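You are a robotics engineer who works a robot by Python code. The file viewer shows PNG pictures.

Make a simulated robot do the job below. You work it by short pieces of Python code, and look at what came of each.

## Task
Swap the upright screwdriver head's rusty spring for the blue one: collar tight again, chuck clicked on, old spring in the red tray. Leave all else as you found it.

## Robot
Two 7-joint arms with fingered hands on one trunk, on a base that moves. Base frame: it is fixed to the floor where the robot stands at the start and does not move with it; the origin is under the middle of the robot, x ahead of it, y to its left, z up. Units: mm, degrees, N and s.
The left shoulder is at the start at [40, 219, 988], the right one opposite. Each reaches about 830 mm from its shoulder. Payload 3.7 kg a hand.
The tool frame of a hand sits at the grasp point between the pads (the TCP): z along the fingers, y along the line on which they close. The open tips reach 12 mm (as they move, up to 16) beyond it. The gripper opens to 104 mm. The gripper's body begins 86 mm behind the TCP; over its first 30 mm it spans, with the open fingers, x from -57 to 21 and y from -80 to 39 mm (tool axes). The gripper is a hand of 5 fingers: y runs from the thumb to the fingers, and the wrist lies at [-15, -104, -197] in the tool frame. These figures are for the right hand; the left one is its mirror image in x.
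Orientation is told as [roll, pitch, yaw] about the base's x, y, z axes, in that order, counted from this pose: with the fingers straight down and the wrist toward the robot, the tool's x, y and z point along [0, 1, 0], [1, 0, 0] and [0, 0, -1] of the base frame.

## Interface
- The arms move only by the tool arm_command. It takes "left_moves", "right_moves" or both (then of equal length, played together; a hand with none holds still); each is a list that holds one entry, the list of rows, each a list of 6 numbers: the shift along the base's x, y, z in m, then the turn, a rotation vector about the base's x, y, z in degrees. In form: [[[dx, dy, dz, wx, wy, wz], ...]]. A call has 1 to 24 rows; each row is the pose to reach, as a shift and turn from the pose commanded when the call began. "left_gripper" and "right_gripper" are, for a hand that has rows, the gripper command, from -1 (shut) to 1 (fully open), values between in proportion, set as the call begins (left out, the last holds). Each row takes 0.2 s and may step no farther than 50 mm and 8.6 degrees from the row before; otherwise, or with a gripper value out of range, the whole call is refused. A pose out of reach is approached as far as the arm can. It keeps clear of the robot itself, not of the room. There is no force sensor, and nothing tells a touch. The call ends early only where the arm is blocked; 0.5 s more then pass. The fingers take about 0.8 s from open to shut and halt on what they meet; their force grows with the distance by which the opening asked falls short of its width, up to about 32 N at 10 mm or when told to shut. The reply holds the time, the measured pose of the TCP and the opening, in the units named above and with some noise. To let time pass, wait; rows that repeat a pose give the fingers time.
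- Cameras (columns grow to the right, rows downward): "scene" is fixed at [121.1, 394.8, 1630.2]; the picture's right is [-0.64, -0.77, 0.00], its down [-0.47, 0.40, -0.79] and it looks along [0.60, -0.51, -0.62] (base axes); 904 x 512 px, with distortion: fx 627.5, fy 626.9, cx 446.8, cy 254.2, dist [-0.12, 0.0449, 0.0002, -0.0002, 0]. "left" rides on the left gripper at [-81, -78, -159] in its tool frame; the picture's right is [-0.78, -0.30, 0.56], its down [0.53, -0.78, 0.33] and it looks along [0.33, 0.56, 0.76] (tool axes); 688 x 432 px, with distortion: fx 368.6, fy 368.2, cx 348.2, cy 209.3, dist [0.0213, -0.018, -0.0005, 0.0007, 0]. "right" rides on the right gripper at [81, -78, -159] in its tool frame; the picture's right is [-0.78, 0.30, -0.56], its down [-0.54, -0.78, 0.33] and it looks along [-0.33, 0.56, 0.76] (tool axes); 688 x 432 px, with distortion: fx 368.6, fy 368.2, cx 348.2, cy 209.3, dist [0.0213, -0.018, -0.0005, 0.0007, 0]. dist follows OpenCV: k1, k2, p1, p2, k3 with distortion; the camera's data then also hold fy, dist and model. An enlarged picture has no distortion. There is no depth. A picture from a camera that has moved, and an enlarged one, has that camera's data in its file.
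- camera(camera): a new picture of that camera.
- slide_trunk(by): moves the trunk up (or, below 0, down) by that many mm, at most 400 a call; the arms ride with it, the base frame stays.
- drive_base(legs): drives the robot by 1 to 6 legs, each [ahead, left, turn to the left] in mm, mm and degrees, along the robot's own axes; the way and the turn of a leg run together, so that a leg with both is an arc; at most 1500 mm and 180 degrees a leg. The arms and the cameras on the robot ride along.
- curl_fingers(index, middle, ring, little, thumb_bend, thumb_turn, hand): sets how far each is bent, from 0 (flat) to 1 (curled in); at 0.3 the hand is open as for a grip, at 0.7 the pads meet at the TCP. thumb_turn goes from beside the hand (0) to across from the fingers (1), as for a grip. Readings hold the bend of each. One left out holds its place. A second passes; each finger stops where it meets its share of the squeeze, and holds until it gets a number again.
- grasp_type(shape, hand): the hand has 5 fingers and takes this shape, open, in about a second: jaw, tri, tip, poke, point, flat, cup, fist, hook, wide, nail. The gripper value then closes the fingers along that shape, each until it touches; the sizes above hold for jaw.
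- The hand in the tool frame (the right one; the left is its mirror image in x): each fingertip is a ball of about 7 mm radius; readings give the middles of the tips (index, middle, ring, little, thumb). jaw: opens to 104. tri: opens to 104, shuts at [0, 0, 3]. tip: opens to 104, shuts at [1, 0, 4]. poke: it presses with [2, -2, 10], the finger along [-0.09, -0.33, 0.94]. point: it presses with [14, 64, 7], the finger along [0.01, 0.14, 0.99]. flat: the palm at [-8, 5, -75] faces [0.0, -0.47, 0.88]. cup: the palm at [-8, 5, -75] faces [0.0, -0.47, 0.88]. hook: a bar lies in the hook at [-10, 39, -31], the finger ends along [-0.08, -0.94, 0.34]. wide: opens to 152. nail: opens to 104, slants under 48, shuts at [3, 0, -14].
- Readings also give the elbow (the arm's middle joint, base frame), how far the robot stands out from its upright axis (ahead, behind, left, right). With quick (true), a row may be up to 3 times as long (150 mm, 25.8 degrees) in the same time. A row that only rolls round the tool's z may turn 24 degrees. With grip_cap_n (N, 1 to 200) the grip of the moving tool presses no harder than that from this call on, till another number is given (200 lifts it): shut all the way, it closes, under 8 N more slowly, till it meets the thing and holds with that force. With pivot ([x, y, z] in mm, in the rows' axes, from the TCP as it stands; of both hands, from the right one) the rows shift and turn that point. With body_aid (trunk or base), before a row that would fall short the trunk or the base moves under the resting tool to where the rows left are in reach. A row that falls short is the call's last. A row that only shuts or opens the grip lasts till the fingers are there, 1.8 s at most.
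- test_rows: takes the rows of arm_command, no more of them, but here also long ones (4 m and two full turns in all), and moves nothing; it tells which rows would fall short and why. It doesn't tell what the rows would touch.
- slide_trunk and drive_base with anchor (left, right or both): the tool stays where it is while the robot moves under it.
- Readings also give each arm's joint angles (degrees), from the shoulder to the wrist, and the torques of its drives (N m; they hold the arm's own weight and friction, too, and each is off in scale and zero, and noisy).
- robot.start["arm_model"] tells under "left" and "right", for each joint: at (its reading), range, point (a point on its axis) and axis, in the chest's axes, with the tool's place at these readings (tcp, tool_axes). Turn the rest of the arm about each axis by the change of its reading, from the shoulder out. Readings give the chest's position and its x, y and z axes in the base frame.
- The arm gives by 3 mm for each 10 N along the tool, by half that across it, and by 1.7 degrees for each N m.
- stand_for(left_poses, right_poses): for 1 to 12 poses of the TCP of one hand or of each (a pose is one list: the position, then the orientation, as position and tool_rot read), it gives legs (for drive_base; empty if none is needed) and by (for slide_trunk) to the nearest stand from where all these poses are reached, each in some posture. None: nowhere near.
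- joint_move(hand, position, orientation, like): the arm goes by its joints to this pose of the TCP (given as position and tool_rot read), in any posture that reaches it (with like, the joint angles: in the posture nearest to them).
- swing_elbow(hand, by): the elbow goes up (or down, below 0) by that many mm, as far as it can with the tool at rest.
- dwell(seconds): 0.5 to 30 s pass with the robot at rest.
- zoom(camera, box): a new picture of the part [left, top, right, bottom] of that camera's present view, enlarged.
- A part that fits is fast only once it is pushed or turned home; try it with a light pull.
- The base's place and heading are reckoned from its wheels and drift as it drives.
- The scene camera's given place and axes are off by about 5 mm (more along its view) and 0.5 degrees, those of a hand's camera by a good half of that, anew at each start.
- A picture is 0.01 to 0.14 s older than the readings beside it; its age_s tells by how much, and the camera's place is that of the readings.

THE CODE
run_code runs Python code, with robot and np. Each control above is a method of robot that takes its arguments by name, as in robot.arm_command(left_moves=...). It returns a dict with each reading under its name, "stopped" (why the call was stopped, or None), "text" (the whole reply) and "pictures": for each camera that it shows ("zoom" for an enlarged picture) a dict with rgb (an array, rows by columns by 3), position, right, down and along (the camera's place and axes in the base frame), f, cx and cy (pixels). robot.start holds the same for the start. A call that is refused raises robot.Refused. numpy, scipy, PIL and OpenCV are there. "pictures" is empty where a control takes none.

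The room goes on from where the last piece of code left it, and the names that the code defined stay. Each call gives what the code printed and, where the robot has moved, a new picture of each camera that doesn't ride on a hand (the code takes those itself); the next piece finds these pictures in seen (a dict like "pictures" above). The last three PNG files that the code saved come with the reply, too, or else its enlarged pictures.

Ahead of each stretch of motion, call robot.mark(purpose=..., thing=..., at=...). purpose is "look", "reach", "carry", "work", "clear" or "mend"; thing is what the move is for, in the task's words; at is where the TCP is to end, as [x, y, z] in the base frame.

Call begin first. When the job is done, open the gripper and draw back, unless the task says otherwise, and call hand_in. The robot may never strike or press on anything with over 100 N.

Request:
begin()

```text
The code runs in /workdir/runs/start0.
clock: 0.0
left_position: [508.9, 298.1, 1091.7]
left_tool_rot: [0.1, 0.1, 0.0]
left_gripper_width: 103.7
left_shape: jaw
left_bend: [0.3, 0.3, 0.3, 0.3, 0.3, 0.97]
left_fingertips: [[-6.1, 57.4, 2.4], [10.4, 59.3, 4.4], [28.3, 60.4, -0.5], [43.0, 57.0, -19.5], [0.4, -59.3, 2.0]]
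left_joint angles: [101.1, 41.9, -42.4, 83.3, 65.3, -115.2, 27.8]
left_joint torques: [14.59, -2.55, 5.52, 1.75, -0.33, 0.79, 0.07]
left_elbow: [280.1, 424.3, 1051.1]
right_position: [424.2, -170.9, 1118.1]
right_tool_rot: [0.0, 0.1, 0.0]
right_gripper_width: 103.6
right_shape: jaw
right_bend: [0.3, 0.3, 0.3, 0.3, 0.3, 0.97]
right_fingertips: [[6.3, 58.9, 2.4], [-11.1, 59.2, 3.6], [-27.8, 59.3, -0.1], [-42.6, 57.0, -18.8], [0.6, -58.7, 1.3]]
right_joint angles: [118.7, 37.8, -60.2, 97.8, -93.6, 115.2, -122.6]
right_joint torques: [11.8, -1.14, 3.02, -1.58, -0.71, -0.34, 0.17]
right_elbow: [261.1, -402.1, 1120.9]
trunk travel left (down, up): [-225.0, 246.0]
robot x, y, heading: [2.3, -0.6, -0.1]
stands out: [586.0, 428.0, 499.0, 477.0]
chest position: [1.2, 0.2, 987.5]
chest axes: [[1.0, 0.0, -0.0015], [0.0, 1.0, -0.0004], [0.0015, 0.0004, 1.0]]
at 0 s; pictures: scene
```

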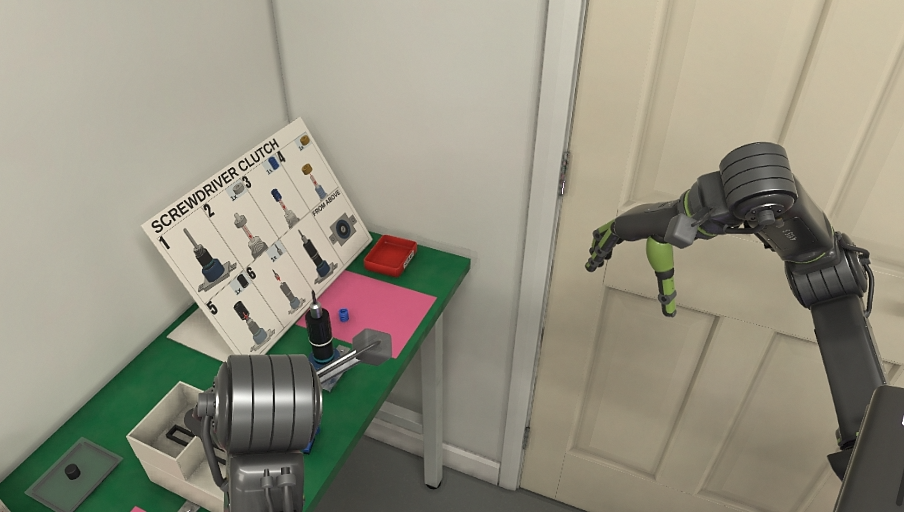

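```python
import numpy as np, cv2
from PIL import Image
print(robot.start.keys())
def save(p,name): Image.fromarray(p['rgb']).save(name)
r=robot.zoom(camera='scene',box=[130,110,390,370]); save(r['pictures']['zoom'],'z1.png')
print({k:(v if k!='rgb' else v.shape) for k,v in r['pictures']['zoom'].items()})
r=robot.camera(camera='left'); save(r['pictures']['left'],'l.png')
print({k:(v if k!='rgb' else v.shape) for k,v in r['pictures']['left'].items()})
r=robot.camera(camera='right'); save(r['pictures']['right'],'r.png')
print({k:(v if k!='rgb' else v.shape) for k,v in r['pictures']['right'].items()})
print(robot.start['arm_model'])
```

```text
dict_keys(['stopped', 'text', 'clock', 'left_position', 'left_tool_rot', 'left_gripper_width', 'left_shape', 'left_bend', 'left_fingertips', 'left_joint angles', 'left_joint torques', 'left_elbow', 'right_position', 'right_tool_rot', 'right_gripper_width', 'right_shape', 'right_bend', 'right_fingertips', 'right_joint angles', 'right_joint torques', 'right_elbow', 'trunk travel left (down, up)', 'robot x, y, heading', 'stands out', 'chest position', 'chest axes', 'pictures', 'arm_model'])
{'position': array([ 121.1,  394.8, 1630.2]), 'right': array([-0.6418, -0.7669,  0.    ]), 'down': array([-0.4733,  0.3961, -0.7868]), 'along': array([ 0.6034, -0.505 , -0.6172]), 'f': 1195.0, 'cx': 818.5, 'cy': 284.8, 'age_s': 0.025, 'rgb': (513, 904, 3)}
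{'position': array([ 430.5,  216.5, 1250. ]), 'right': array([-0.2962, -0.7767, -0.5558]), 'down': array([-0.7769,  0.5344, -0.3328]), 'along': array([ 0.5555,  0.3332, -0.7618]), 'f': 368.6, 'cx': 348.2, 'cy': 209.3, 'fy': 368.2, 'dist': array([ 0.0213, -0.018 , -0.0005,  0.0007,  0.    ]), 'model': 'radial', 'age_s': 0.032, 'rgb': (432, 688, 3)}
{'position': array([ 344.7,  -89.3, 1278.6]), 'right': array([ 0.2968, -0.7753,  0.5575]), 'down': array([-0.7774, -0.5353, -0.3306]), 'along': array([ 0.5547, -0.3353, -0.7615]), 'f': 368.6, 'cx': 348.2, 'cy': 209.3, 'fy': 368.2, 'dist': array([ 0.0213, -0.018 , -0.0005,  0.0007,  0.    ]), 'model': 'radial', 'age_s': 0.03, 'rgb': (432, 688, 3)}
{'left': {'at': [101.05, 41.86, -42.39, 83.34, 65.3, -115.22, 27.77], 'range': [[-66.0, 170.0], [-23.0, 147.0], [-147.0, 147.0], [2.0, 144.0], [-164.0, 164.0], [-115.0, 115.0], [-172.0, 172.0]], 'point': [[38.6, 150.2, 0.7], [38.6, 218.7, 0.7], [108.1, 282.2, 14.4], [276.3, 420.4, 62.7], [325.9, 395.3, 140.7], [401.8, 311.3, 304.5], [435.0, 311.3, 260.6]], 'axis': [[0.0, -1.0, -0.0004], [-0.1932, -0.0004, 0.9812], [-0.7307, -0.6673, -0.1441], [0.6138, -0.5498, -0.5665], [-0.3815, 0.4217, -0.8226], [-0.3714, -0.8848, -0.2813], [-0.6032, -0.0004, 0.7976]], 'slides': [False, False, False, False, False, False, False], 'tcp': [506.6, 296.4, 107.4], 'tool_axes': [[-0.0002, 1.0, 0.0003], [1.0, 0.0002, 0.0018], [0.0018, 0.0003, -1.0]]}, 'right': {'at': [118.71, 37.81, -60.22, 97.77, -93.56, 115.2, -122.57], 'range': [[-66.0, 170.0], [-23.0, 147.0], [-147.0, 147.0], [2.0, 144.0], [-164.0, 164.0], [-115.0, 115.0], [-172.0, 172.0]], 'point': [[38.6, -151.0, 0.6], [38.6, -219.5, 0.6], [104.4, -277.9, 36.7], [262.7, -400.3, 135.0], [289.4, -339.2, 203.8], [315.5, -187.5, 330.1], [348.7, -187.4, 286.2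]], 'axis': [[0.0, -1.0, -0.0004], [0.4816, 0.0004, -0.8764], [0.6924, -0.6132, 0.3802], [-0.6849, -0.3927, 0.6138], [0.1313, 0.762, 0.6341], [-0.6728, 0.5383, -0.5075], [0.6028, 0.0012, -0.7979]], 'slides': [False, False, False, False, False, False, False], 'tcp': [420.2, -172.2, 133.0], 'tool_axes': [[-0.0008, 1.0, 0.0009], [1.0, 0.0008, 0.0012], [0.0012, 0.0009, -1.0]]}}
at 0 s; pictures: z1.png, l.png, r.png
```

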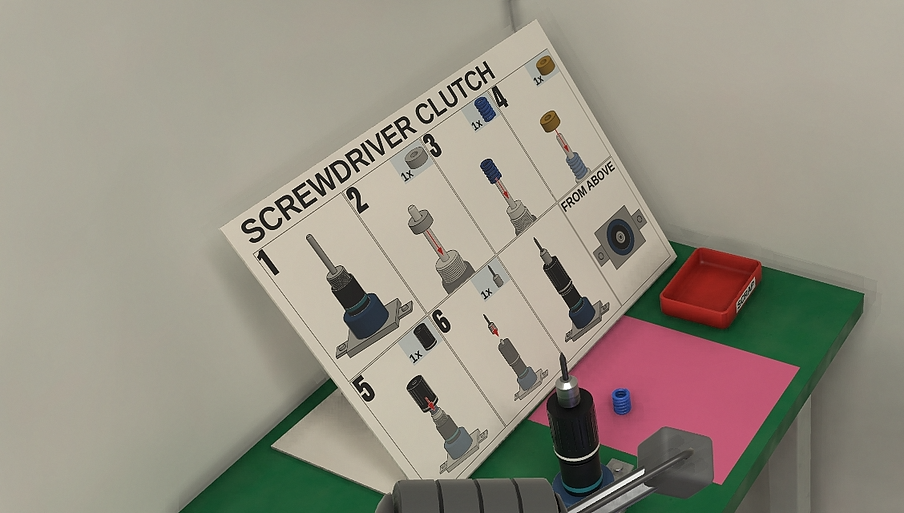

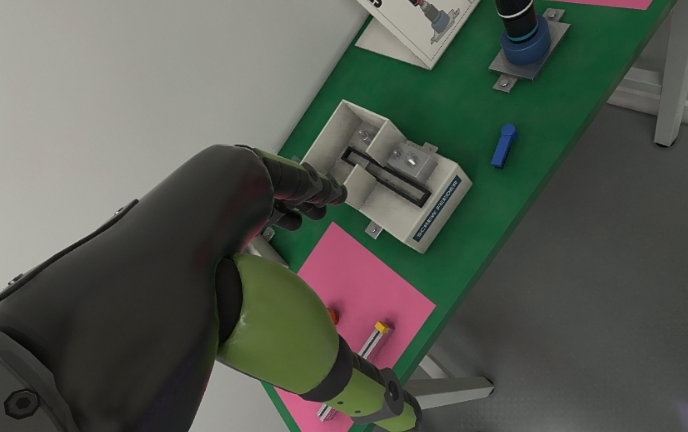

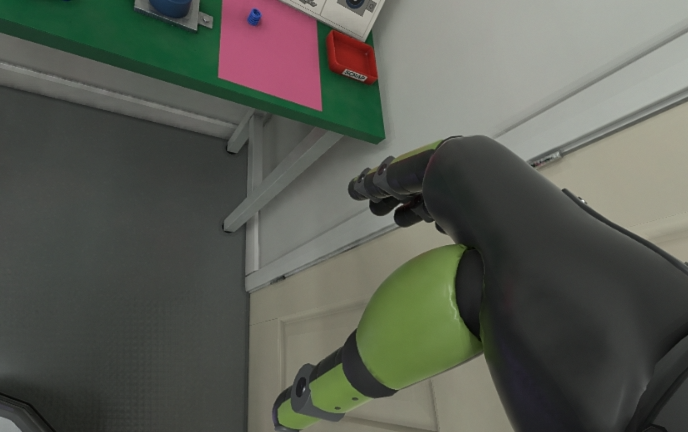

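```python
def zoom(cam,box,name):
    r=robot.zoom(camera=cam,box=box); p=r['pictures']['zoom']; save(p,name); return p
z1=zoom('scene',[140,160,300,300],'z1.png')
z2=zoom('scene',[220,120,380,280],'z2.png')
z3=zoom('scene',[270,280,400,390],'z3.png')
```

```text
at 0 s; pictures: z1.png, z2.png, z3.png
```

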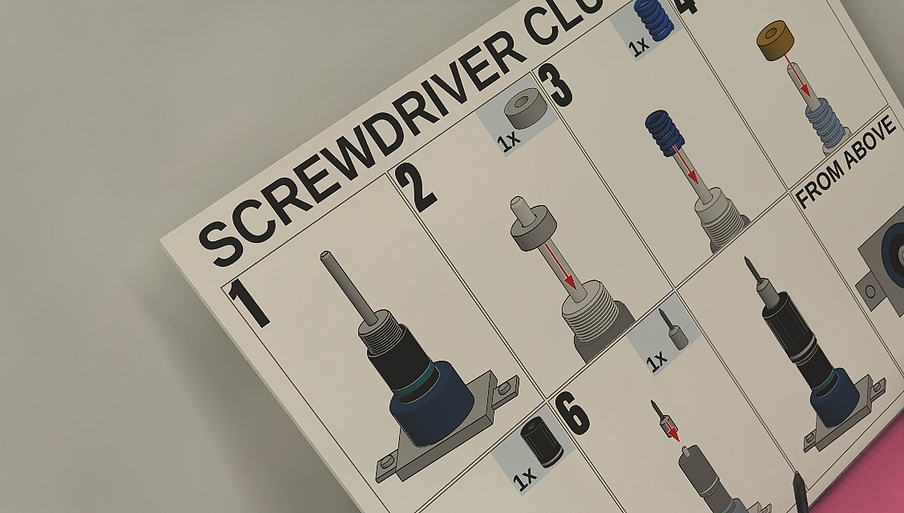

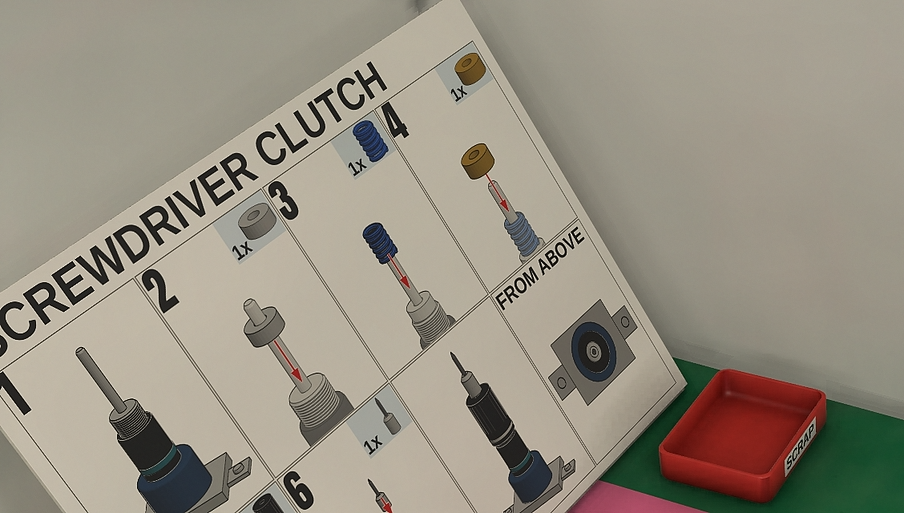

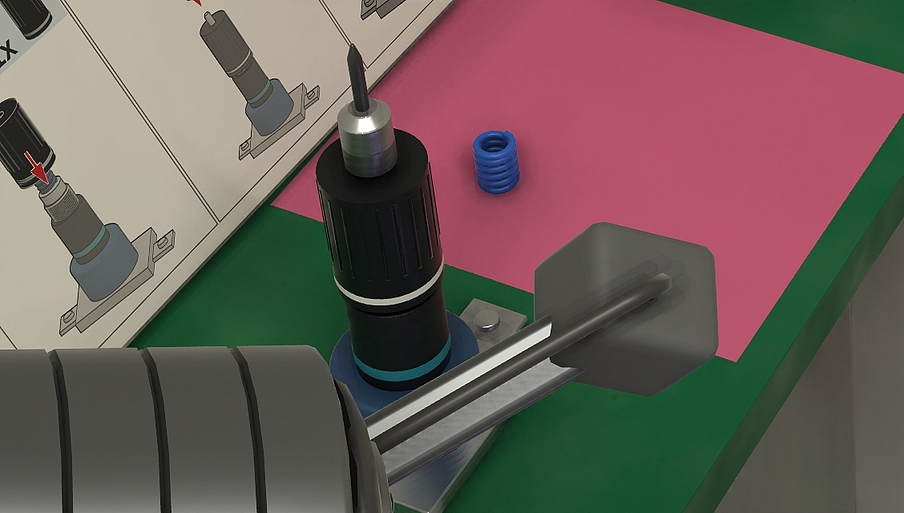

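```python
z1=zoom('scene',[190,240,320,360],'z1.png')
zl=zoom('left',[440,0,620,113],'z2.png')
zr=zoom('right',[120,0,400,150],'z3.png')
```

```text
at 0 s; pictures: z1.png, z2.png, z3.png
```

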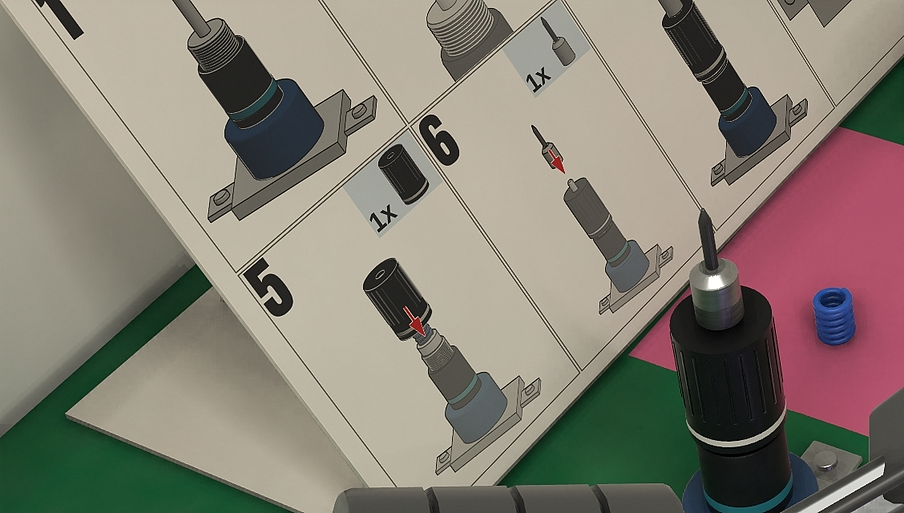

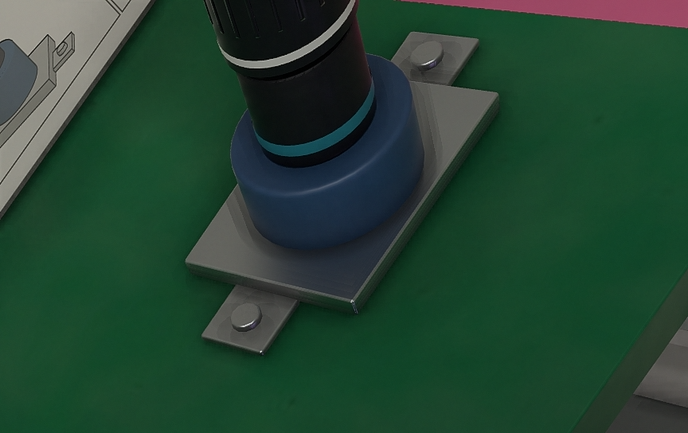

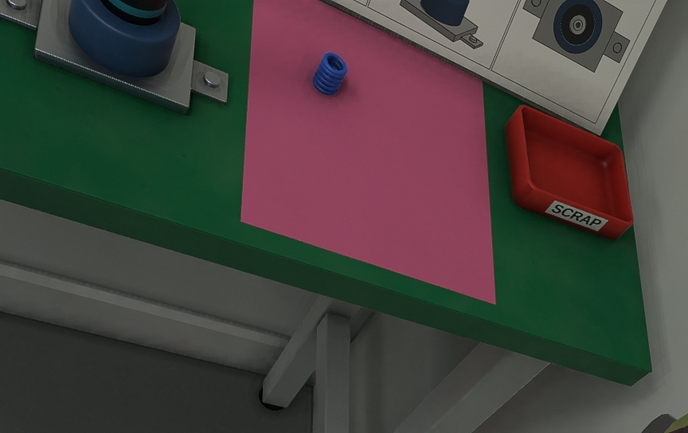

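```python
def ray(p,u,v):
    if 'dist' in p and p.get('dist') is not None and np.any(p['dist']):
        K=np.array([[p['f'],0,p['cx']],[0,p.get('fy',p['f']),p['cy']],[0,0,1]])
        x,y=cv2.undistortPoints(np.array([[[u,v]]],float),K,np.array(p['dist']))[0,0]
    else:
        x=(u-p['cx'])/p['f']; y=(v-p['cy'])/p.get('fy',p['f'])
    d=x*p['right']+y*p['down']+p['along']
    return np.array(p['position'],float), d/np.linalg.norm(d)
def tri(*obs):
    A=np.zeros((3,3));b=np.zeros(3);R=[ray(*o) for o in obs]
    for o,d in R:
        M=np.eye(3)-np.outer(d,d);A+=M;b+=M@o
    X=np.linalg.solve(A,b)
    return X.round(1),[round(float(np.linalg.norm(np.cross(X-o,d))),1) for o,d in R]
def onz(p,u,v,z):
    o,d=ray(p,u,v); return (o+d*(z-o[2])/d[2]).round(1)
def proj(p,X):
    X=np.atleast_2d(np.array(X,float))-p['position']
    c=np.stack([X@p['right'],X@p['down'],X@p['along']],1)
    if 'dist' in p and p.get('dist') is not None and np.any(p['dist']):
        K=np.array([[p['f'],0,p['cx']],[0,p.get('fy',p['f']),p['cy']],[0,0,1]])
        return cv2.projectPoints(c,np.zeros(3),np.zeros(3),K,np.array(p['dist']))[0][:,0]
    return np.stack([p['f']*c[:,0]/c[:,2]+p['cx'],p.get('fy',p['f'])*c[:,1]/c[:,2]+p['cy']],1)
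print('bolt',tri((z3,486,318),(zl,427,52),(zr,212,76)))
print('bolt',tri((zl,427,52),(zr,212,76)))
print('tab corner',tri((z3,527,317),(zl,479,39),(zr,228,101)))
print('spring top',tri((z3,494,143),(zr,335,62)))
print('mat corner',tri((z3,737,361),(zr,241,221)))
S0=robot.start['pictures']['scene']
print('mat corner2',tri((S0,437,296),(zr,495,303)))
print('table corner',tri((S0,470,259),(zr,651,372)))
```

```text
bolt (array([816.2,  44.4, 826.9]), [6.6, 7.1, 1.4])
bolt (array([805.9,  41.8, 836.3]), [1.8, 1.8])
tab corner (array([811.3,  29.9, 822.4]), [6.6, 6.9, 2.1])
spring top (array([894.5,  -1.8, 832.8]), [1.1, 1.1])
mat corner (array([751.8, -17.7, 810.4]), [0.5, 0.5])
mat corner2 (array([ 837.9, -180.1,  804.7]), [0.4, 0.4])
table corner (array([ 904.1, -325.7,  785.9]), [2.0, 2.0])
at 0 s; pictures: none, as the robot has not moved
```

```python
L0=robot.camera(camera='left')['pictures']['left'];R0=robot.camera(camera='right')['pictures']['right']
Z=815
for n,uv in dict(corner=(470,259),edge=(400,375),edge2=(310,508),backc=(372,232),cardL=(243,362),cardR=(371,240),cardfoot=(167,337),mat1=(437,296),mat2=(397,358),mat3=(295,324),mat4=(345,271),tray1=(399,277),tray2=(363,268),tray3=(416,252),spring=(344,320)).items():
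    print(n,onz(S0,*uv,Z))
print('left')
for n,uv in dict(e1=(670,5),e2=(410,365),cardL=(430,68),bolt1=(552,14),bolt2=(504,83),bluething=(500,165),bluething2=(510,130),feed=(421,253),feed2=(470,185)).items():
    print(n,onz(L0,*uv,Z))
print('right')
for n,uv in dict(e1=(0,20),e2=(385,138),spring=(254,22),bolt=(206,19)).items():
    print(n,onz(R0,*uv,Z))
for zz in (900,950,1000,1030): print(zz,onz(z3,352,43,zz),onz(z3,365,112,zz))
print('cardtop', [onz(S0,141,226,z) for z in (1000,1050,1100,1150)])
```

```text
corner [ 874.6 -298.9  815. ]
edge [714.1   2.  815. ]
edge2 [596.6 248.5 815. ]
backc [1085.1 -196.6  815. ]
cardL [912.4 197.3 815. ]
cardR [1062.1 -178.1  815. ]
cardfoot [1059.1  281.3  815. ]
mat1 [ 829.4 -173.2  815. ]
mat2 [748.7 -17.2 815. ]
mat3 [937.8  78.8 815. ]
mat4 [1008.8  -77.1  815. ]
tray1 [ 922.7 -150.6  815. ]
tray2 [ 993.2 -110.9  815. ]
tray3 [ 965.7 -227.1  815. ]
spring [888.5   2.4 815. ]
left
e1 [728.6 -44.5 815. ]
e2 [508.6 404.  815. ]
cardL [882.4 192.1 815. ]
bolt1 [821.8  34.1 815. ]
bolt2 [773.8 130.  815. ]
bluething [671.9 193.9 815. ]
bluething2 [706.7 160.4 815. ]
feed [623.9 332.7 815. ]
feed2 [670.4 236.4 815. ]
right
e1 [623.7 189.5 815. ]
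e2 [ 875.2 -312.5  815. ]
spring [894.2  -5.6 815. ]
bolt [828.1  47.3 815. ]
900 [910.4  43.9 900. ] [873.2  60.2 900. ]
950 [856.4  67.9 950. ] [821.7  83.1 950. ]
1000 [ 802.3   92.  1000. ] [ 770.2  106.  1000. ]
1030 [ 769.9  106.4 1030. ] [ 739.3  119.7 1030. ]
cardtop [array([1148.5,  243.8, 1000. ]), array([1067. ,  255.8, 1050. ]), array([ 985.5,  267.8, 1100. ]), array([ 904. ,  279.7, 1150. ])]
at 0 s; pictures: none, as the robot has not moved
```

```python
from scipy.spatial.transform import Rotation as Rot
from scipy.optimize import least_squares
AM=robot.start['arm_model']
def fk(hand,q,allp=False):
    m=AM[hand]; R=np.eye(3); t=np.zeros(3); pts=[]
    for i in range(7):
        p=np.array(m['point'][i]);a=np.array(m['axis'][i]);a=a/np.linalg.norm(a)
        pts.append(R@p+t)
        Ri=Rot.from_rotvec(a*np.radians(q[i]-m['at'][i])).as_matrix()
        t=R@(p-Ri@p)+t; R=R@Ri
    P=R@np.array(m['tcp'])+t; A=R@np.array(m['tool_axes']).T
    return (P,A,pts) if allp else (P,A)
R0m=np.array([[0,1,0],[1,0,0],[0,0,-1.]]).T
def rpy2R(rpy): return Rot.from_euler('xyz',rpy,degrees=True).as_matrix()@R0m
print(fk('right',robot.start['right_joint angles']))
print('leg',onz(S0,433,487,0),'wall foot',onz(S0,500,488,0),onz(S0,560,503,0), onz(S0,380,440,0))
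print('R floor',onz(R0,247,293,0),onz(R0,248,430,0),onz(R0,228,229,0),onz(R0,232,152,0),'base?',onz(R0,25,405,300),onz(R0,50,430,300))
print('L floor',onz(L0,664,145,0),onz(L0,490,388,0))
H=np.array([800,90.])
def onaxis(p,u,v,xy):
    o,d=ray(p,u,v); t=((xy-o[:2])@d[:2])/(d[:2]@d[:2]); X=o+t*d; return X.round(1), t
for n,uv in dict(tip=(352,43),chucktop=(364,110),chuckbot=(371,158),collartop=(372,165),white=(388,264),teal=(402,340)).items():
    print(n,onaxis(z3,*uv,H))
print(z3['f'])
for n,w,t in (('chuck',56,1000),('collar',114,1010),('body',95,1060),('spring',44,1180),('bit',15,990)): print(n,w*t/z3['f']*np.dot(ray(z3,372,165)[1],z3['along']))
```

```text
(array([ 420.21365274, -172.14480919,  133.02276648]), array([[-1.38256041e-03,  9.99998129e-01,  1.97755351e-03],
       [ 9.99999727e-01,  1.38306279e-03,  2.92790615e-04],
       [ 2.91016702e-04,  1.97723648e-03, -9.99999127e-01]]))
leg [ 904.2 -208.7    0. ] wall foot [ 777.1 -354.5    0. ] [ 631.1 -450.8    0. ] [1135.  -185.5    0. ]
R floor [ 728.4 -405.     0. ] [ 356.7 -601.7    0. ] [ 899.  -237.6    0. ] [1184.9 -101.2    0. ] base? [263.1 -48.1 300. ] [ 239.9 -109.5  300. ]
L floor [ 895.9 -229.2    0. ] [504.4 540.6   0. ]
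tip (array([ 801.1,   92.5, 1001.1]), np.float64(974.4411411310807))
chucktop (array([801.1,  92.5, 971. ]), np.float64(994.1397473405935))
chuckbot (array([801.3,  92.9, 948.9]), np.float64(1008.9675282350744))
collartop (array([801.3,  93. , 945.6]), np.float64(1011.186144175248))
white (array([801.5,  93.4, 897.5]), np.float64(1044.3283348009152))
teal (array([801.5,  93.3, 858.4]), np.float64(1072.111868516329))
2871.0
chuck 19.008237106889556
collar 39.08229322298684
body 34.18088351185318
spring 17.62335126053046
bit 5.040577161380534
at 0 s; pictures: none, as the robot has not moved
```

```python
def ik(hand,P,A,q0,w=0.02,qref=None):
    lo,hi=np.array(AM[hand]['range']).T
    qref=q0 if qref is None else qref
    def f(q):
        p,a=fk(hand,q)
        return np.r_[p-P,Rot.from_matrix(a@A.T).as_rotvec()*200,w*(q-qref)]
    s=least_squares(f,np.clip(q0,lo+1.1,hi-1.1),bounds=(lo+1,hi-1),max_nfev=60)
    return s.x,np.linalg.norm(s.fun[:6])
q00=np.array(AM['right']['at'])
import time
t0=time.time()
for (x,y) in ((520,-200),(470,-200),(520,-100)):
  for tr in (120,230):
    P=np.array([x,y,935-987.5-tr])
    qm,e=ik('right',P,rpy2R([0,0,20]),q00)
    out=[]
    for sgn in (-1,1):
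        q=qm.copy()
        for yaw in range(20,20+sgn*181,sgn*20):
            q,e=ik('right',P,rpy2R([0,0,yaw]),q)
            if e>1.5: break
            out.append((yaw,q.round(0),fk('right',q,True)[2][3].round(0)))
    out.sort(key=lambda a:a[0])
    print(x,y,tr,'yaw',out[0][0],out[-1][0])
    for o in out[::2]: print('   ',*o)
print(time.time()-t0)
```

```text
520 -200 120 yaw -160 20
    -160 [ 106.    9. -131.   45.  -47.  114.    5.] [ 345. -257.   78.]
    -120 [ 106.   16. -115.   66.  -78.  114.  -17.] [ 339. -290.   76.]
    -80 [  99.   27.  -99.   89. -106.  114.  -44.] [ 327. -345.   43.]
    -40 [  83.   38.  -77.  106. -130.  108.  -83.] [ 298. -402.  -24.]
    0 [  82.   51.  -76.  111. -123.   80. -120.] [ 252. -454.  -24.]
    20 [  82.   55.  -75.  108. -112.   68. -145.] [ 236. -467.  -23.]
520 -200 230 yaw -160 40
    -160 [  86.   12. -104.   41.  -75.  114.    9.] [ 352. -269.  -24.]
    -120 [  86.   17. -100.   63.  -98.  114.  -15.] [ 346. -295.  -25.]
    -80 [  77.   26.  -88.   86. -126.  114.  -44.] [ 325. -343.  -62.]
    -40 [  69.   38.  -79.  104. -143.  100.  -80.] [ 285. -399.  -90.]
    0 [  70.   51.  -81.  109. -137.   70. -116.] [ 243. -452.  -71.]
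    20 [  71.   54.  -82.  106. -125.   55. -141.] [ 230. -466.  -61.]
470 -200 120 yaw -160 40
    -160 [ 106.   22. -115.   68.  -56.  113.   22.] [ 330. -322.   75.]
    -120 [ 107.   23. -113.   82.  -75.  114.   -6.] [ 327. -324.   84.]
    -80 [ 103.   31. -102.  102. -100.  114.  -34.] [ 315. -364.   60.]
    -40 [  84.   42.  -78.  118. -127.  112.  -75.] [ 286. -418.  -22.]
    0 [  83.   56.  -76.  123. -123.   83. -114.] [ 231. -472.  -19.]
    20 [  82.   61.  -76.  120. -113.   70. -139.] [ 209. -487.  -18.]
470 -200 230 yaw -160 40
    -160 [ 85.  23. -98.  65. -76. 113.  24.] [ 336. -328.  -29.]
    -120 [  87.   24. -101.   80.  -93.  114.   -3.] [ 336. -330.  -19.]
    -80 [  81.   31.  -95.  100. -118.  114.  -33.] [ 318. -365.  -43.]
    -40 [  68.   42.  -80.  115. -142.  105.  -74.] [ 270. -416.  -91.]
    0 [  69.   56.  -83.  120. -140.   73. -109.] [ 222. -470.  -66.]
    20 [  71.   60.  -84.  118. -129.   57. -134.] [ 204. -485.  -54.]
520 -100 120 yaw -140 40
    -140 [ 106.   -6. -133.   40.  -48.  114.   -6.] [ 344. -172.   76.]
    -100 [ 103.    5. -109.   65.  -85.  114.  -25.] [ 349. -227.   69.]
    -60 [  94.   16.  -91.   89. -115.  114.  -54.] [ 348. -290.   23.]
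    -20 [  84.   28.  -79.  105. -130.  101.  -91.] [ 326. -353.  -23.]
    20 [  83.   40.  -77.  107. -120.   75. -132.] [ 294. -407.  -26.]
    40 [  81.   42.  -74.  102. -107.   67. -159.] [ 286. -416.  -32.]
520 -100 230 yaw -160 40
    -160 [  86.   -6. -113.   24.  -65.  114.    9.] [ 351. -170.  -28.]
    -120 [  86.    1. -103.   50.  -92.  114.  -12.] [ 355. -204.  -25.]
    -80 [  81.   10.  -93.   76. -119.  114.  -38.] [ 350. -257.  -50.]
    -40 [  69.   21.  -80.   96. -144.  107.  -75.] [ 323. -317. -102.]
    0 [  71.   35.  -83.  106. -141.   79. -107.] [ 297. -384.  -85.]
    20 [  72.   40.  -83.  105. -132.   64. -128.] [ 284. -406.  -75.]
8.000340938568115
at 0 s; pictures: none, as the robot has not moved
```

```python
U=np.array([.891,.453,0]);V=np.array([-.453,.891,0])
def uv(X): return np.array([X@U,X@V,X[2]]).round(0)
for px in ((0,0),(0,200),(100,200),(0,260),(200,420),(230,400)):
    o,d=ray(L0,*px); t=(1100-o@U)/(d@U); print(px,uv(o+t*d), d.round(2))
for px in ((440,431),(687,431),(430,431),(490,388)): print(px,uv(onz(L0,*px,0)))
print('table',uv(onz(L0,390,431,815)),uv(onz(L0,280,420,815)),uv(onz(L0,355,35,815)),uv(onz(L0,265,230,815)))
print('tray top corners')
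for a,b in (((660,452),(507,125)),((724,368),(522,104)),((826,391),(621,147)),((770,482),(630,222)),((765,482),(527,190))):
    print(onz(z2,*a,838),onz(zr,*b,838))
save(zoom('left',[200,250,500,432],'z1.png'),'z1.png')
save(zoom('right',[0,340,150,432],'z2.png'),'z2.png')
```

```text
(0, 0) [1100.   41. 1231.] [ 0.86  0.51 -0.03]
(0, 200) [1100.  273. 1135.] [ 0.62  0.77 -0.17]
(100, 200) [1100.  228. 1030.] [ 0.64  0.7  -0.32]
(0, 260) [1100.  362. 1099.] [ 0.53  0.82 -0.21]
(200, 420) [1100.  718.  541.] [ 0.19  0.78 -0.6 ]
(230, 400) [1100.  657.  484.] [ 0.21  0.73 -0.65]
(440, 431) [736. 457.   0.]
(687, 431) [320.  25.   0.]
(430, 431) [759. 480.   0.]
(490, 388) [694. 253.   0.]
table [612. 201. 815.] [739. 316. 815.] [1080. -253.  815.] [986. 142. 815.]
tray top corners
[ 985.7 -110.7  838. ] [ 961.5 -118.1  838. ]
[1033.8 -195.2  838. ] [ 994.3 -119.2  838. ]
[ 968.8 -232.4  838. ] [1041.4 -205.   838. ]
[ 916.  -146.9  838. ] [ 971.3 -238.8  838. ]
[ 918.  -144.5  838. ] [ 917.6 -155.   838. ]
at 0 s; pictures: z1.png, z2.png
```

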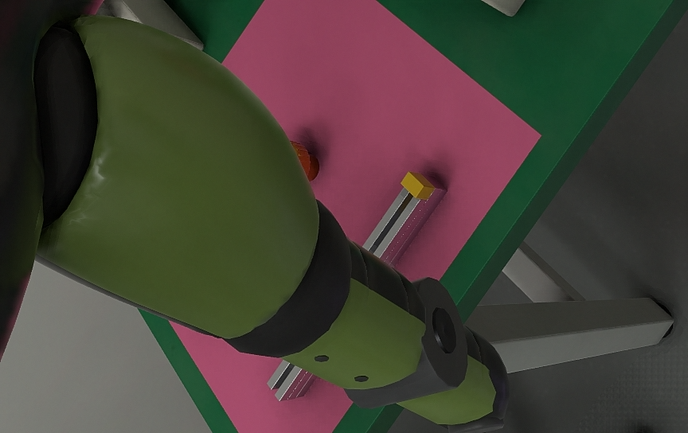

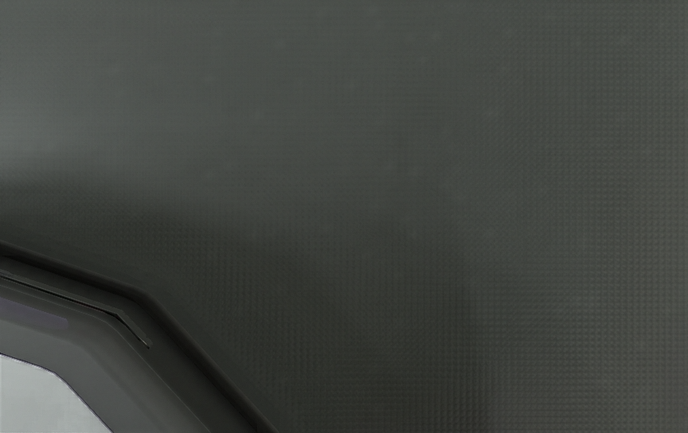

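```python
robot.mark(purpose='reach',thing='screwdriver head',at=[723,69,1338])
r=robot.slide_trunk(by=210); print(r['text'])
r=robot.drive_base(legs=[[277,90,15]]); print(r['text'])
```

```text
clock: 3.1
left_position: [509.6, 298.4, 1302.7]
left_tool_rot: [0.0, 0.1, 0.0]
left_gripper_width: 103.7
left_shape: jaw
left_bend: [0.3, 0.3, 0.3, 0.3, 0.3, 0.97]
left_fingertips: [[-6.1, 57.4, 2.4], [10.4, 59.3, 4.4], [28.3, 60.4, -0.5], [43.0, 57.0, -19.5], [0.4, -59.3, 2.0]]
left_joint angles: [101.2, 42.0, -42.5, 83.4, 65.5, -115.3, 27.9]
left_joint torques: [15.07, -2.57, 5.24, 1.63, -0.33, 0.67, 0.02]
left_elbow: [278.7, 419.5, 1259.0]
right_position: [423.6, -171.7, 1328.1]
right_tool_rot: [0.0, 0.2, 0.0]
right_gripper_width: 103.6
right_shape: jaw
right_bend: [0.3, 0.3, 0.3, 0.3, 0.3, 0.97]
right_fingertips: [[6.3, 58.9, 2.4], [-11.1, 59.2, 3.6], [-27.8, 59.3, -0.1], [-42.6, 57.0, -18.8], [0.6, -58.7, 1.3]]
right_joint angles: [119.1, 37.9, -60.5, 97.8, -93.2, 115.2, -122.4]
right_joint torques: [11.63, -1.42, 2.88, -1.71, -0.6, -0.24, 0.07]
right_elbow: [263.9, -402.0, 1333.2]
trunk travel left (down, up): [-435.0, 36.0]
robot x, y, heading: [2.3, -0.6, -0.1]
stands out: [586.0, 319.0, 500.0, 477.0]
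chest position: [3.2, -0.3, 1196.3]
chest axes: [[1.0, 0.0, -0.0025], [0.0, 1.0, -0.0005], [0.0025, 0.0005, 1.0]]
clock: 6.0
left_position: [681.2, 546.0, 1301.5]
left_tool_rot: [0.0, 0.2, 15.4]
left_gripper_width: 103.7
left_shape: jaw
left_bend: [0.3, 0.3, 0.3, 0.3, 0.3, 0.97]
left_fingertips: [[-6.1, 57.4, 2.4], [10.4, 59.3, 4.4], [28.3, 60.4, -0.5], [43.0, 57.0, -19.5], [0.4, -59.3, 2.0]]
left_joint angles: [101.3, 42.0, -42.5, 83.4, 65.5, -115.3, 27.8]
left_joint torques: [15.25, -1.92, 5.47, 1.88, -0.24, 0.67, 0.05]
left_elbow: [422.8, 603.2, 1258.1]
right_position: [721.0, 72.4, 1328.9]
right_tool_rot: [0.0, 0.3, 15.4]
right_gripper_width: 103.6
right_shape: jaw
right_bend: [0.3, 0.3, 0.3, 0.3, 0.3, 0.97]
right_fingertips: [[6.3, 58.9, 2.4], [-11.1, 59.2, 3.6], [-27.8, 59.3, -0.1], [-42.6, 57.0, -18.8], [0.6, -58.7, 1.3]]
right_joint angles: [119.1, 37.8, -60.4, 97.7, -93.2, 115.2, -122.4]
right_joint torques: [11.67, 0.16, 3.25, -1.07, -0.58, -0.21, 0.19]
right_elbow: [626.0, -189.8, 1332.8]
trunk travel left (down, up): [-434.0, 37.0]
robot x, y, heading: [264.7, 124.3, 15.4]
stands out: [587.0, 318.0, 500.0, 476.0]
chest position: [269.8, 126.1, 1197.1]
chest axes: [[0.9648, 0.2631, -0.0029], [-0.2631, 0.9648, -0.0006], [0.0026, 0.0013, 1.0]]
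at 6 s; pictures: scene
```

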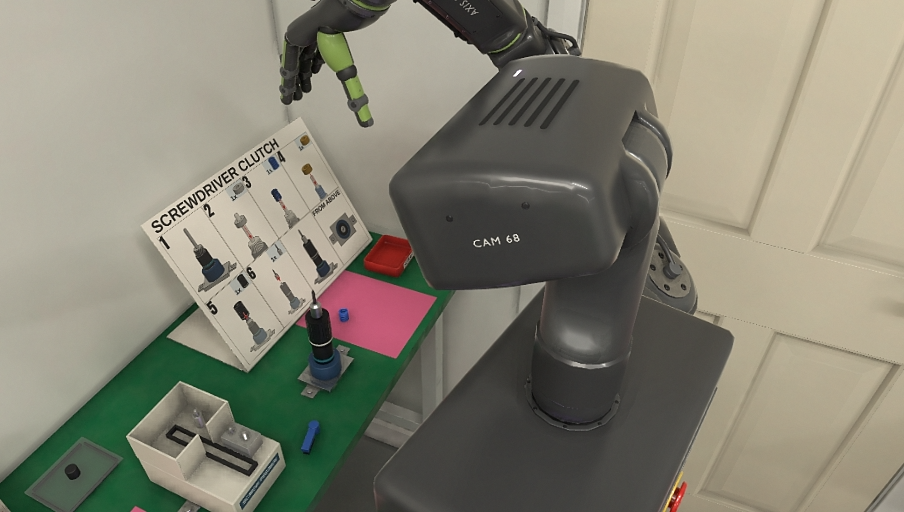

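```python
def cam(c,name=None):
    r=robot.camera(camera=c); p=r['pictures'][c]
    if name: save(p,name)
    return p
R1=cam('right','r.png'); L1=cam('left','l.png')
zs=zoom('scene',[280,280,370,400],'z1.png')
print(robot.camera(camera='right').keys())
```

```text
dict_keys(['stopped', 'text', 'taken', 'pictures'])
at 6 s; pictures: r.png, l.png, z1.png
```

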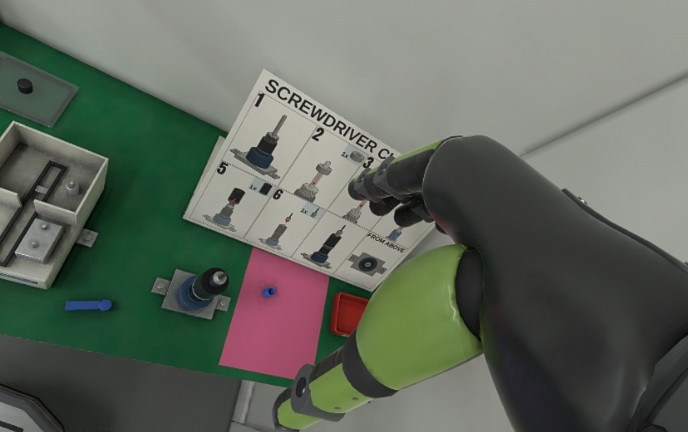

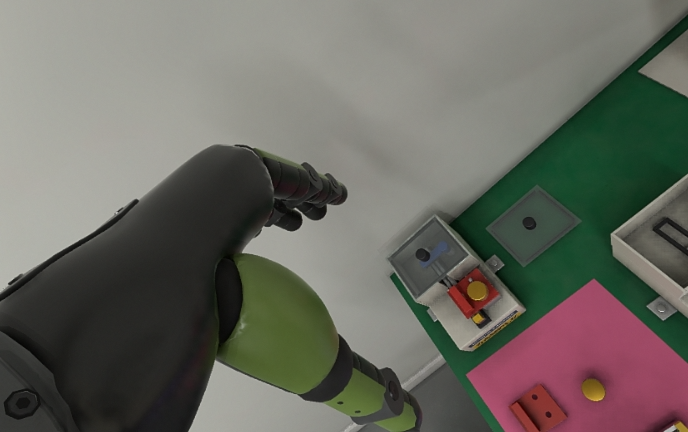

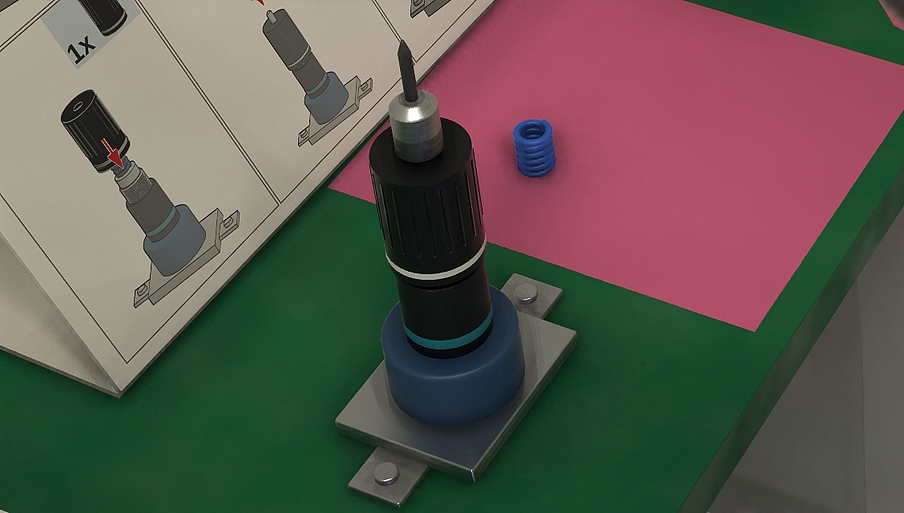

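```python
zr1=zoom('right',[145,245,295,340],'z1.png')
zr2=zoom('right',[185,70,400,290],'z2.png')
zs2=zoom('scene',[165,215,315,300],'z3.png')
```

```text
at 6 s; pictures: z1.png, z2.png, z3.png
```

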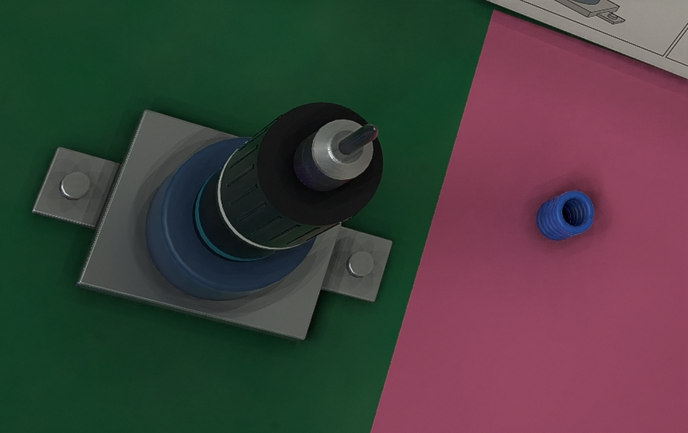

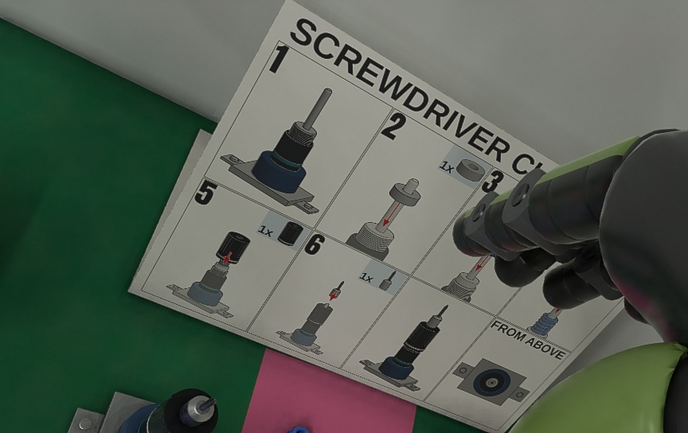

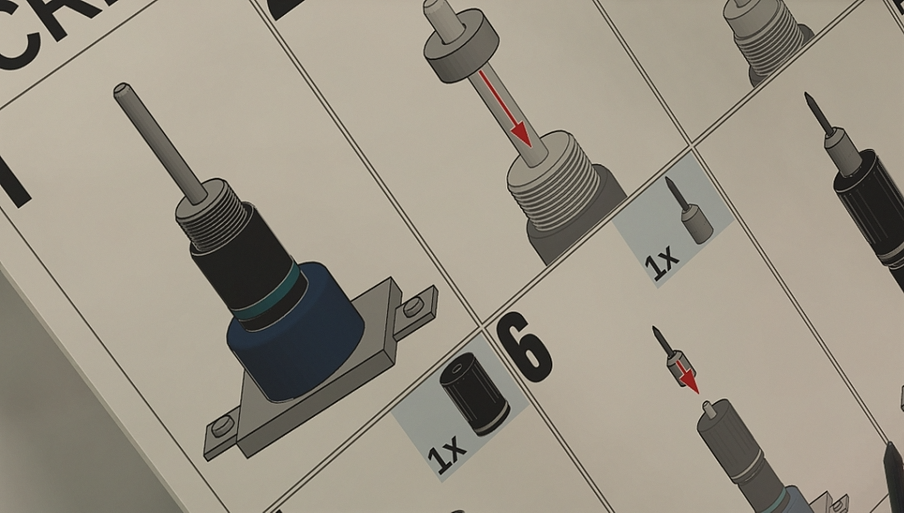

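```python
F1=dict(tip=((403,40),(376,130)),bolt1=((526,292),(361,263)),bolt2=((386,472),(75,185)),spr=((533,130),(575,210)),
 pl1=((577,332),(305,338)),pl2=((472,470),(79,283)),pl3=((336,420),(146,110)),tab1=((563,289),(375,301)),tab2=((399,503),(33,211)),tab3=((348,485),(59,148)),mat=((329,187),(494,11)),collartop=((420,151),(320,163)),chucktop=((413,101),(343,149)))
for n,(a,b) in F1.items(): print(n,tri((zs,*a),(zr1,*b)))
print(robot.camera(camera='right')['text'])
print(zr1['position'],zr1['f'],zs['f'])
```

```text
tip (array([ 799.4,   90.9, 1001.1]), [2.0, 2.0])
bolt1 (array([823.1,  44.9, 819.4]), [2.8, 2.8])
bolt2 (array([775.1, 139.4, 821.9]), [2.3, 2.3])
spr (array([891.8,  -3.8, 832.9]), [2.7, 2.7])
pl1 (array([789.1,  41.7, 821.4]), [2.7, 2.7])
pl2 (array([752., 114., 825.]), [2.7, 2.7])
pl3 (array([809.8, 141.9, 822.9]), [2.1, 2.1])
tab1 (array([817.1,  30.7, 816.5]), [2.9, 2.9])
tab2 (array([760.2, 142.6, 820. ]), [2.3, 2.3])
tab3 (array([781.4, 152.9, 818.8]), [2.4, 2.4])
mat (array([939.4,  74.4, 811. ]), [2.5, 2.5])
collartop (array([799.1,  91.9, 946.7]), [2.1, 2.1])
chucktop (array([798.6,  91.6, 972.2]), [1.9, 1.9])
taken
[ 624.6  130.4 1489.2] 1682.1 2633.8
at 6 s; pictures: none, as the robot has not moved
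```

```python
robot.mark(purpose='reach',thing='chuck',at=[799,91.5,963])
r=robot.grasp_type(shape='tri',hand='right')
LAST=r
def show(r,h='right'):
    print('t',r['clock'],'stop',r['stopped'],'pos',r[h+'_position'],'rot',r[h+'_tool_rot'],'w',r[h+'_gripper_width'])
    print('  tips',r[h+'_fingertips'],'bend',r[h+'_bend'])
    print('  q',r[h+'_joint angles'],'elb',r[h+'_elbow'],'v',round(float(np.array(r[h+'_elbow'])@V)),'chest',r['chest position'])
    print('  tau',r[h+'_joint torques'])
show(r)
# commanded pose book-keeping
CMD={'p':np.array([721.0,72.3,1328.5]),'R':rpy2R([0,0.25,15.4])}
def rows_to(wps,step=40,astep=7.5,ease=True):
    """wps: list of (pos, rpy or None, [step]); returns rows relative to the commanded pose"""
    p0,R0_=CMD['p'].copy(),CMD['R'].copy(); p,R=p0.copy(),R0_.copy(); rows=[]
    for w in wps:
        P=np.array(w[0],float); Rn=R if w[1] is None else rpy2R(w[1]); st=w[2] if len(w)>2 else step
        ast=w[3] if len(w)>3 else astep
        rv=Rot.from_matrix(Rn@R.T).as_rotvec()
        n=max(1,int(np.ceil(np.linalg.norm(P-p)/st-1e-6)),int(np.ceil(np.degrees(np.linalg.norm(rv))/ast-1e-6)))
        for i in range(1,n+1):
            pi=p+(P-p)*i/n; Ri=Rot.from_rotvec(rv*i/n).as_matrix()@R
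            rows.append([*((pi-p0)/1000),*np.degrees(Rot.from_matrix(Ri@R0_.T).as_rotvec())])
        p,R=P,Rn
    return [[float(x) for x in r_] for r_ in rows],p,R
def go(wps,grip=None,cap=None,test=False,quiet=False,**kw):
    global LAST
    rows,p,R=rows_to(wps,**kw)
    if test:
        print(len(rows),robot.test_rows(right_moves=[rows])['text']); return
    a=dict(right_moves=[rows])
    if grip is not None: a['right_gripper']=float(grip)
    if cap is not None: a['grip_cap_n']=cap
    r=robot.arm_command(**a); LAST=r
    CMD['p'],CMD['R']=p,R
    if r['stopped']: print('STOPPED',r['text'])
    elif not quiet: show(r)
    return r
def gw(mm): return mm/104*2-1
go([([799,91.5,1040],[0,0,40])],test=True)
go([([799,91.5,1040],[0,0,40]),([799,91.5,963],None)],test=True)
cam('right','r.png')
```

```text
t 6.9 stop None pos [720.4, 71.0, 1328.4] rot [0.0, 0.2, 15.4] w 102.0
  tips [[6.5, 58.1, 3.0], [-9.6, 59.3, 4.1], [-24.6, -8.7, -50.5], [-36.8, -9.6, -55.5], [0.6, -58.7, 1.3]] bend [0.31, 0.3, 0.92, 0.92, 0.3, 0.97]
  q [119.1, 37.8, -60.4, 97.7, -93.3, 115.2, -122.5] elb [626.0, -189.8, 1332.8] v -453 chest [268.6, 125.0, 1197.7]
  tau [11.72, -1.21, 2.8, -1.64, -0.67, -0.38, 0.14]
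8 every row is in reach
right fingertips at the last pose, as now bent (base frame): [[837.0, 133.0, 1038.0], [848.0, 121.0, 1038.0], [807.0, 65.0, 1091.0], [814.0, 56.0, 1097.0], [752.0, 52.0, 1039.0]]
10 every row is in reach
right fingertips at the last pose, as now bent (base frame): [[837.0, 133.0, 961.0], [848.0, 121.0, 961.0], [807.0, 65.0, 1014.0], [814.0, 56.0, 1020.0], [752.0, 52.0, 962.0]]
at 7 s; pictures: scene, r.png
```

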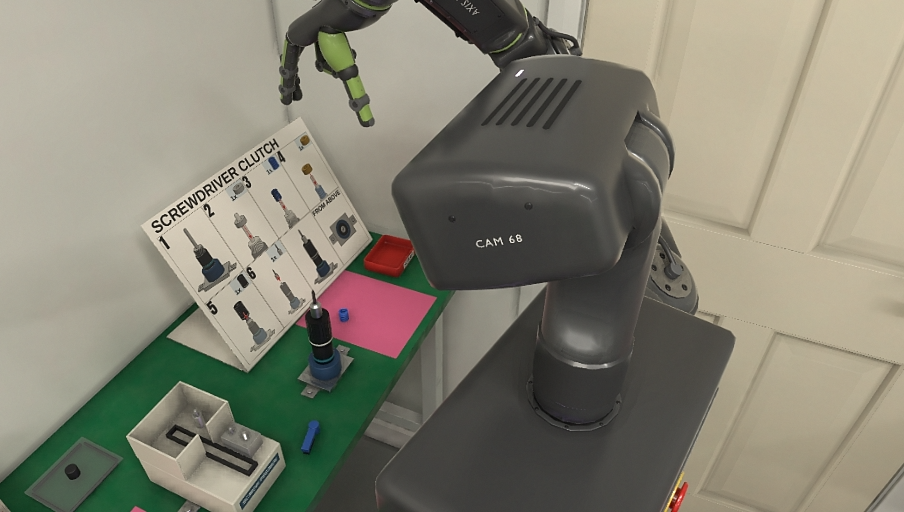

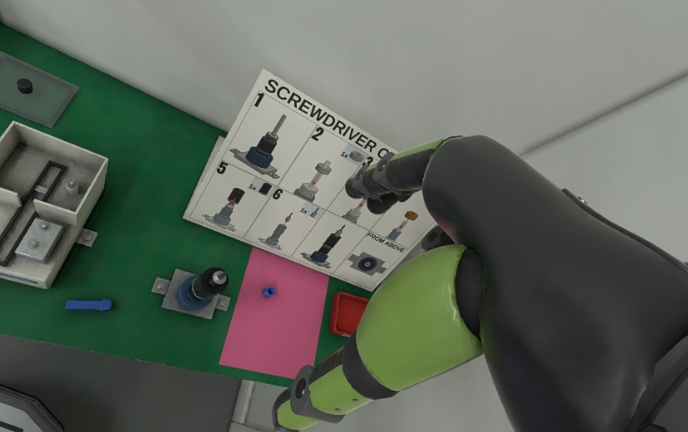

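```python
CMD={'p':np.array([720.7,71.7,1328.6]),'R':rpy2R([0,0.2,15.4])}
r=go([([797,91,1100],[0,0,38]),([799,91.5,1010],[0,0,40],30)],grip=gw(44))
R2=cam('right','r.png')
zr2=zoom('right',[240,220,420,360],'z1.png')
zs2=zoom('scene',[260,250,380,360],'z2.png')
```

```text
t 10.2 stop None pos [797.6, 90.8, 1012.0] rot [0.0, -0.2, 39.8] w 44.2
  tips [[9.0, 29.1, 3.8], [-8.6, 28.7, 3.5], [-25.0, -6.9, -54.6], [-36.4, -7.8, -61.5], [0.0, -29.7, 3.0]] bend [0.53, 0.53, 0.95, 0.96, 0.53, 1.0]
  q [82.6, 54.5, -78.5, 112.9, -113.3, 65.8, -143.3] elb [620.7, -262.3, 1178.6] v -515 chest [269.6, 125.3, 1197.0]
  tau [12.6, 1.38, 5.32, 0.79, -0.39, -0.48, 0.07]
at 10 s; pictures: scene, r.png, z1.png, z2.png
```

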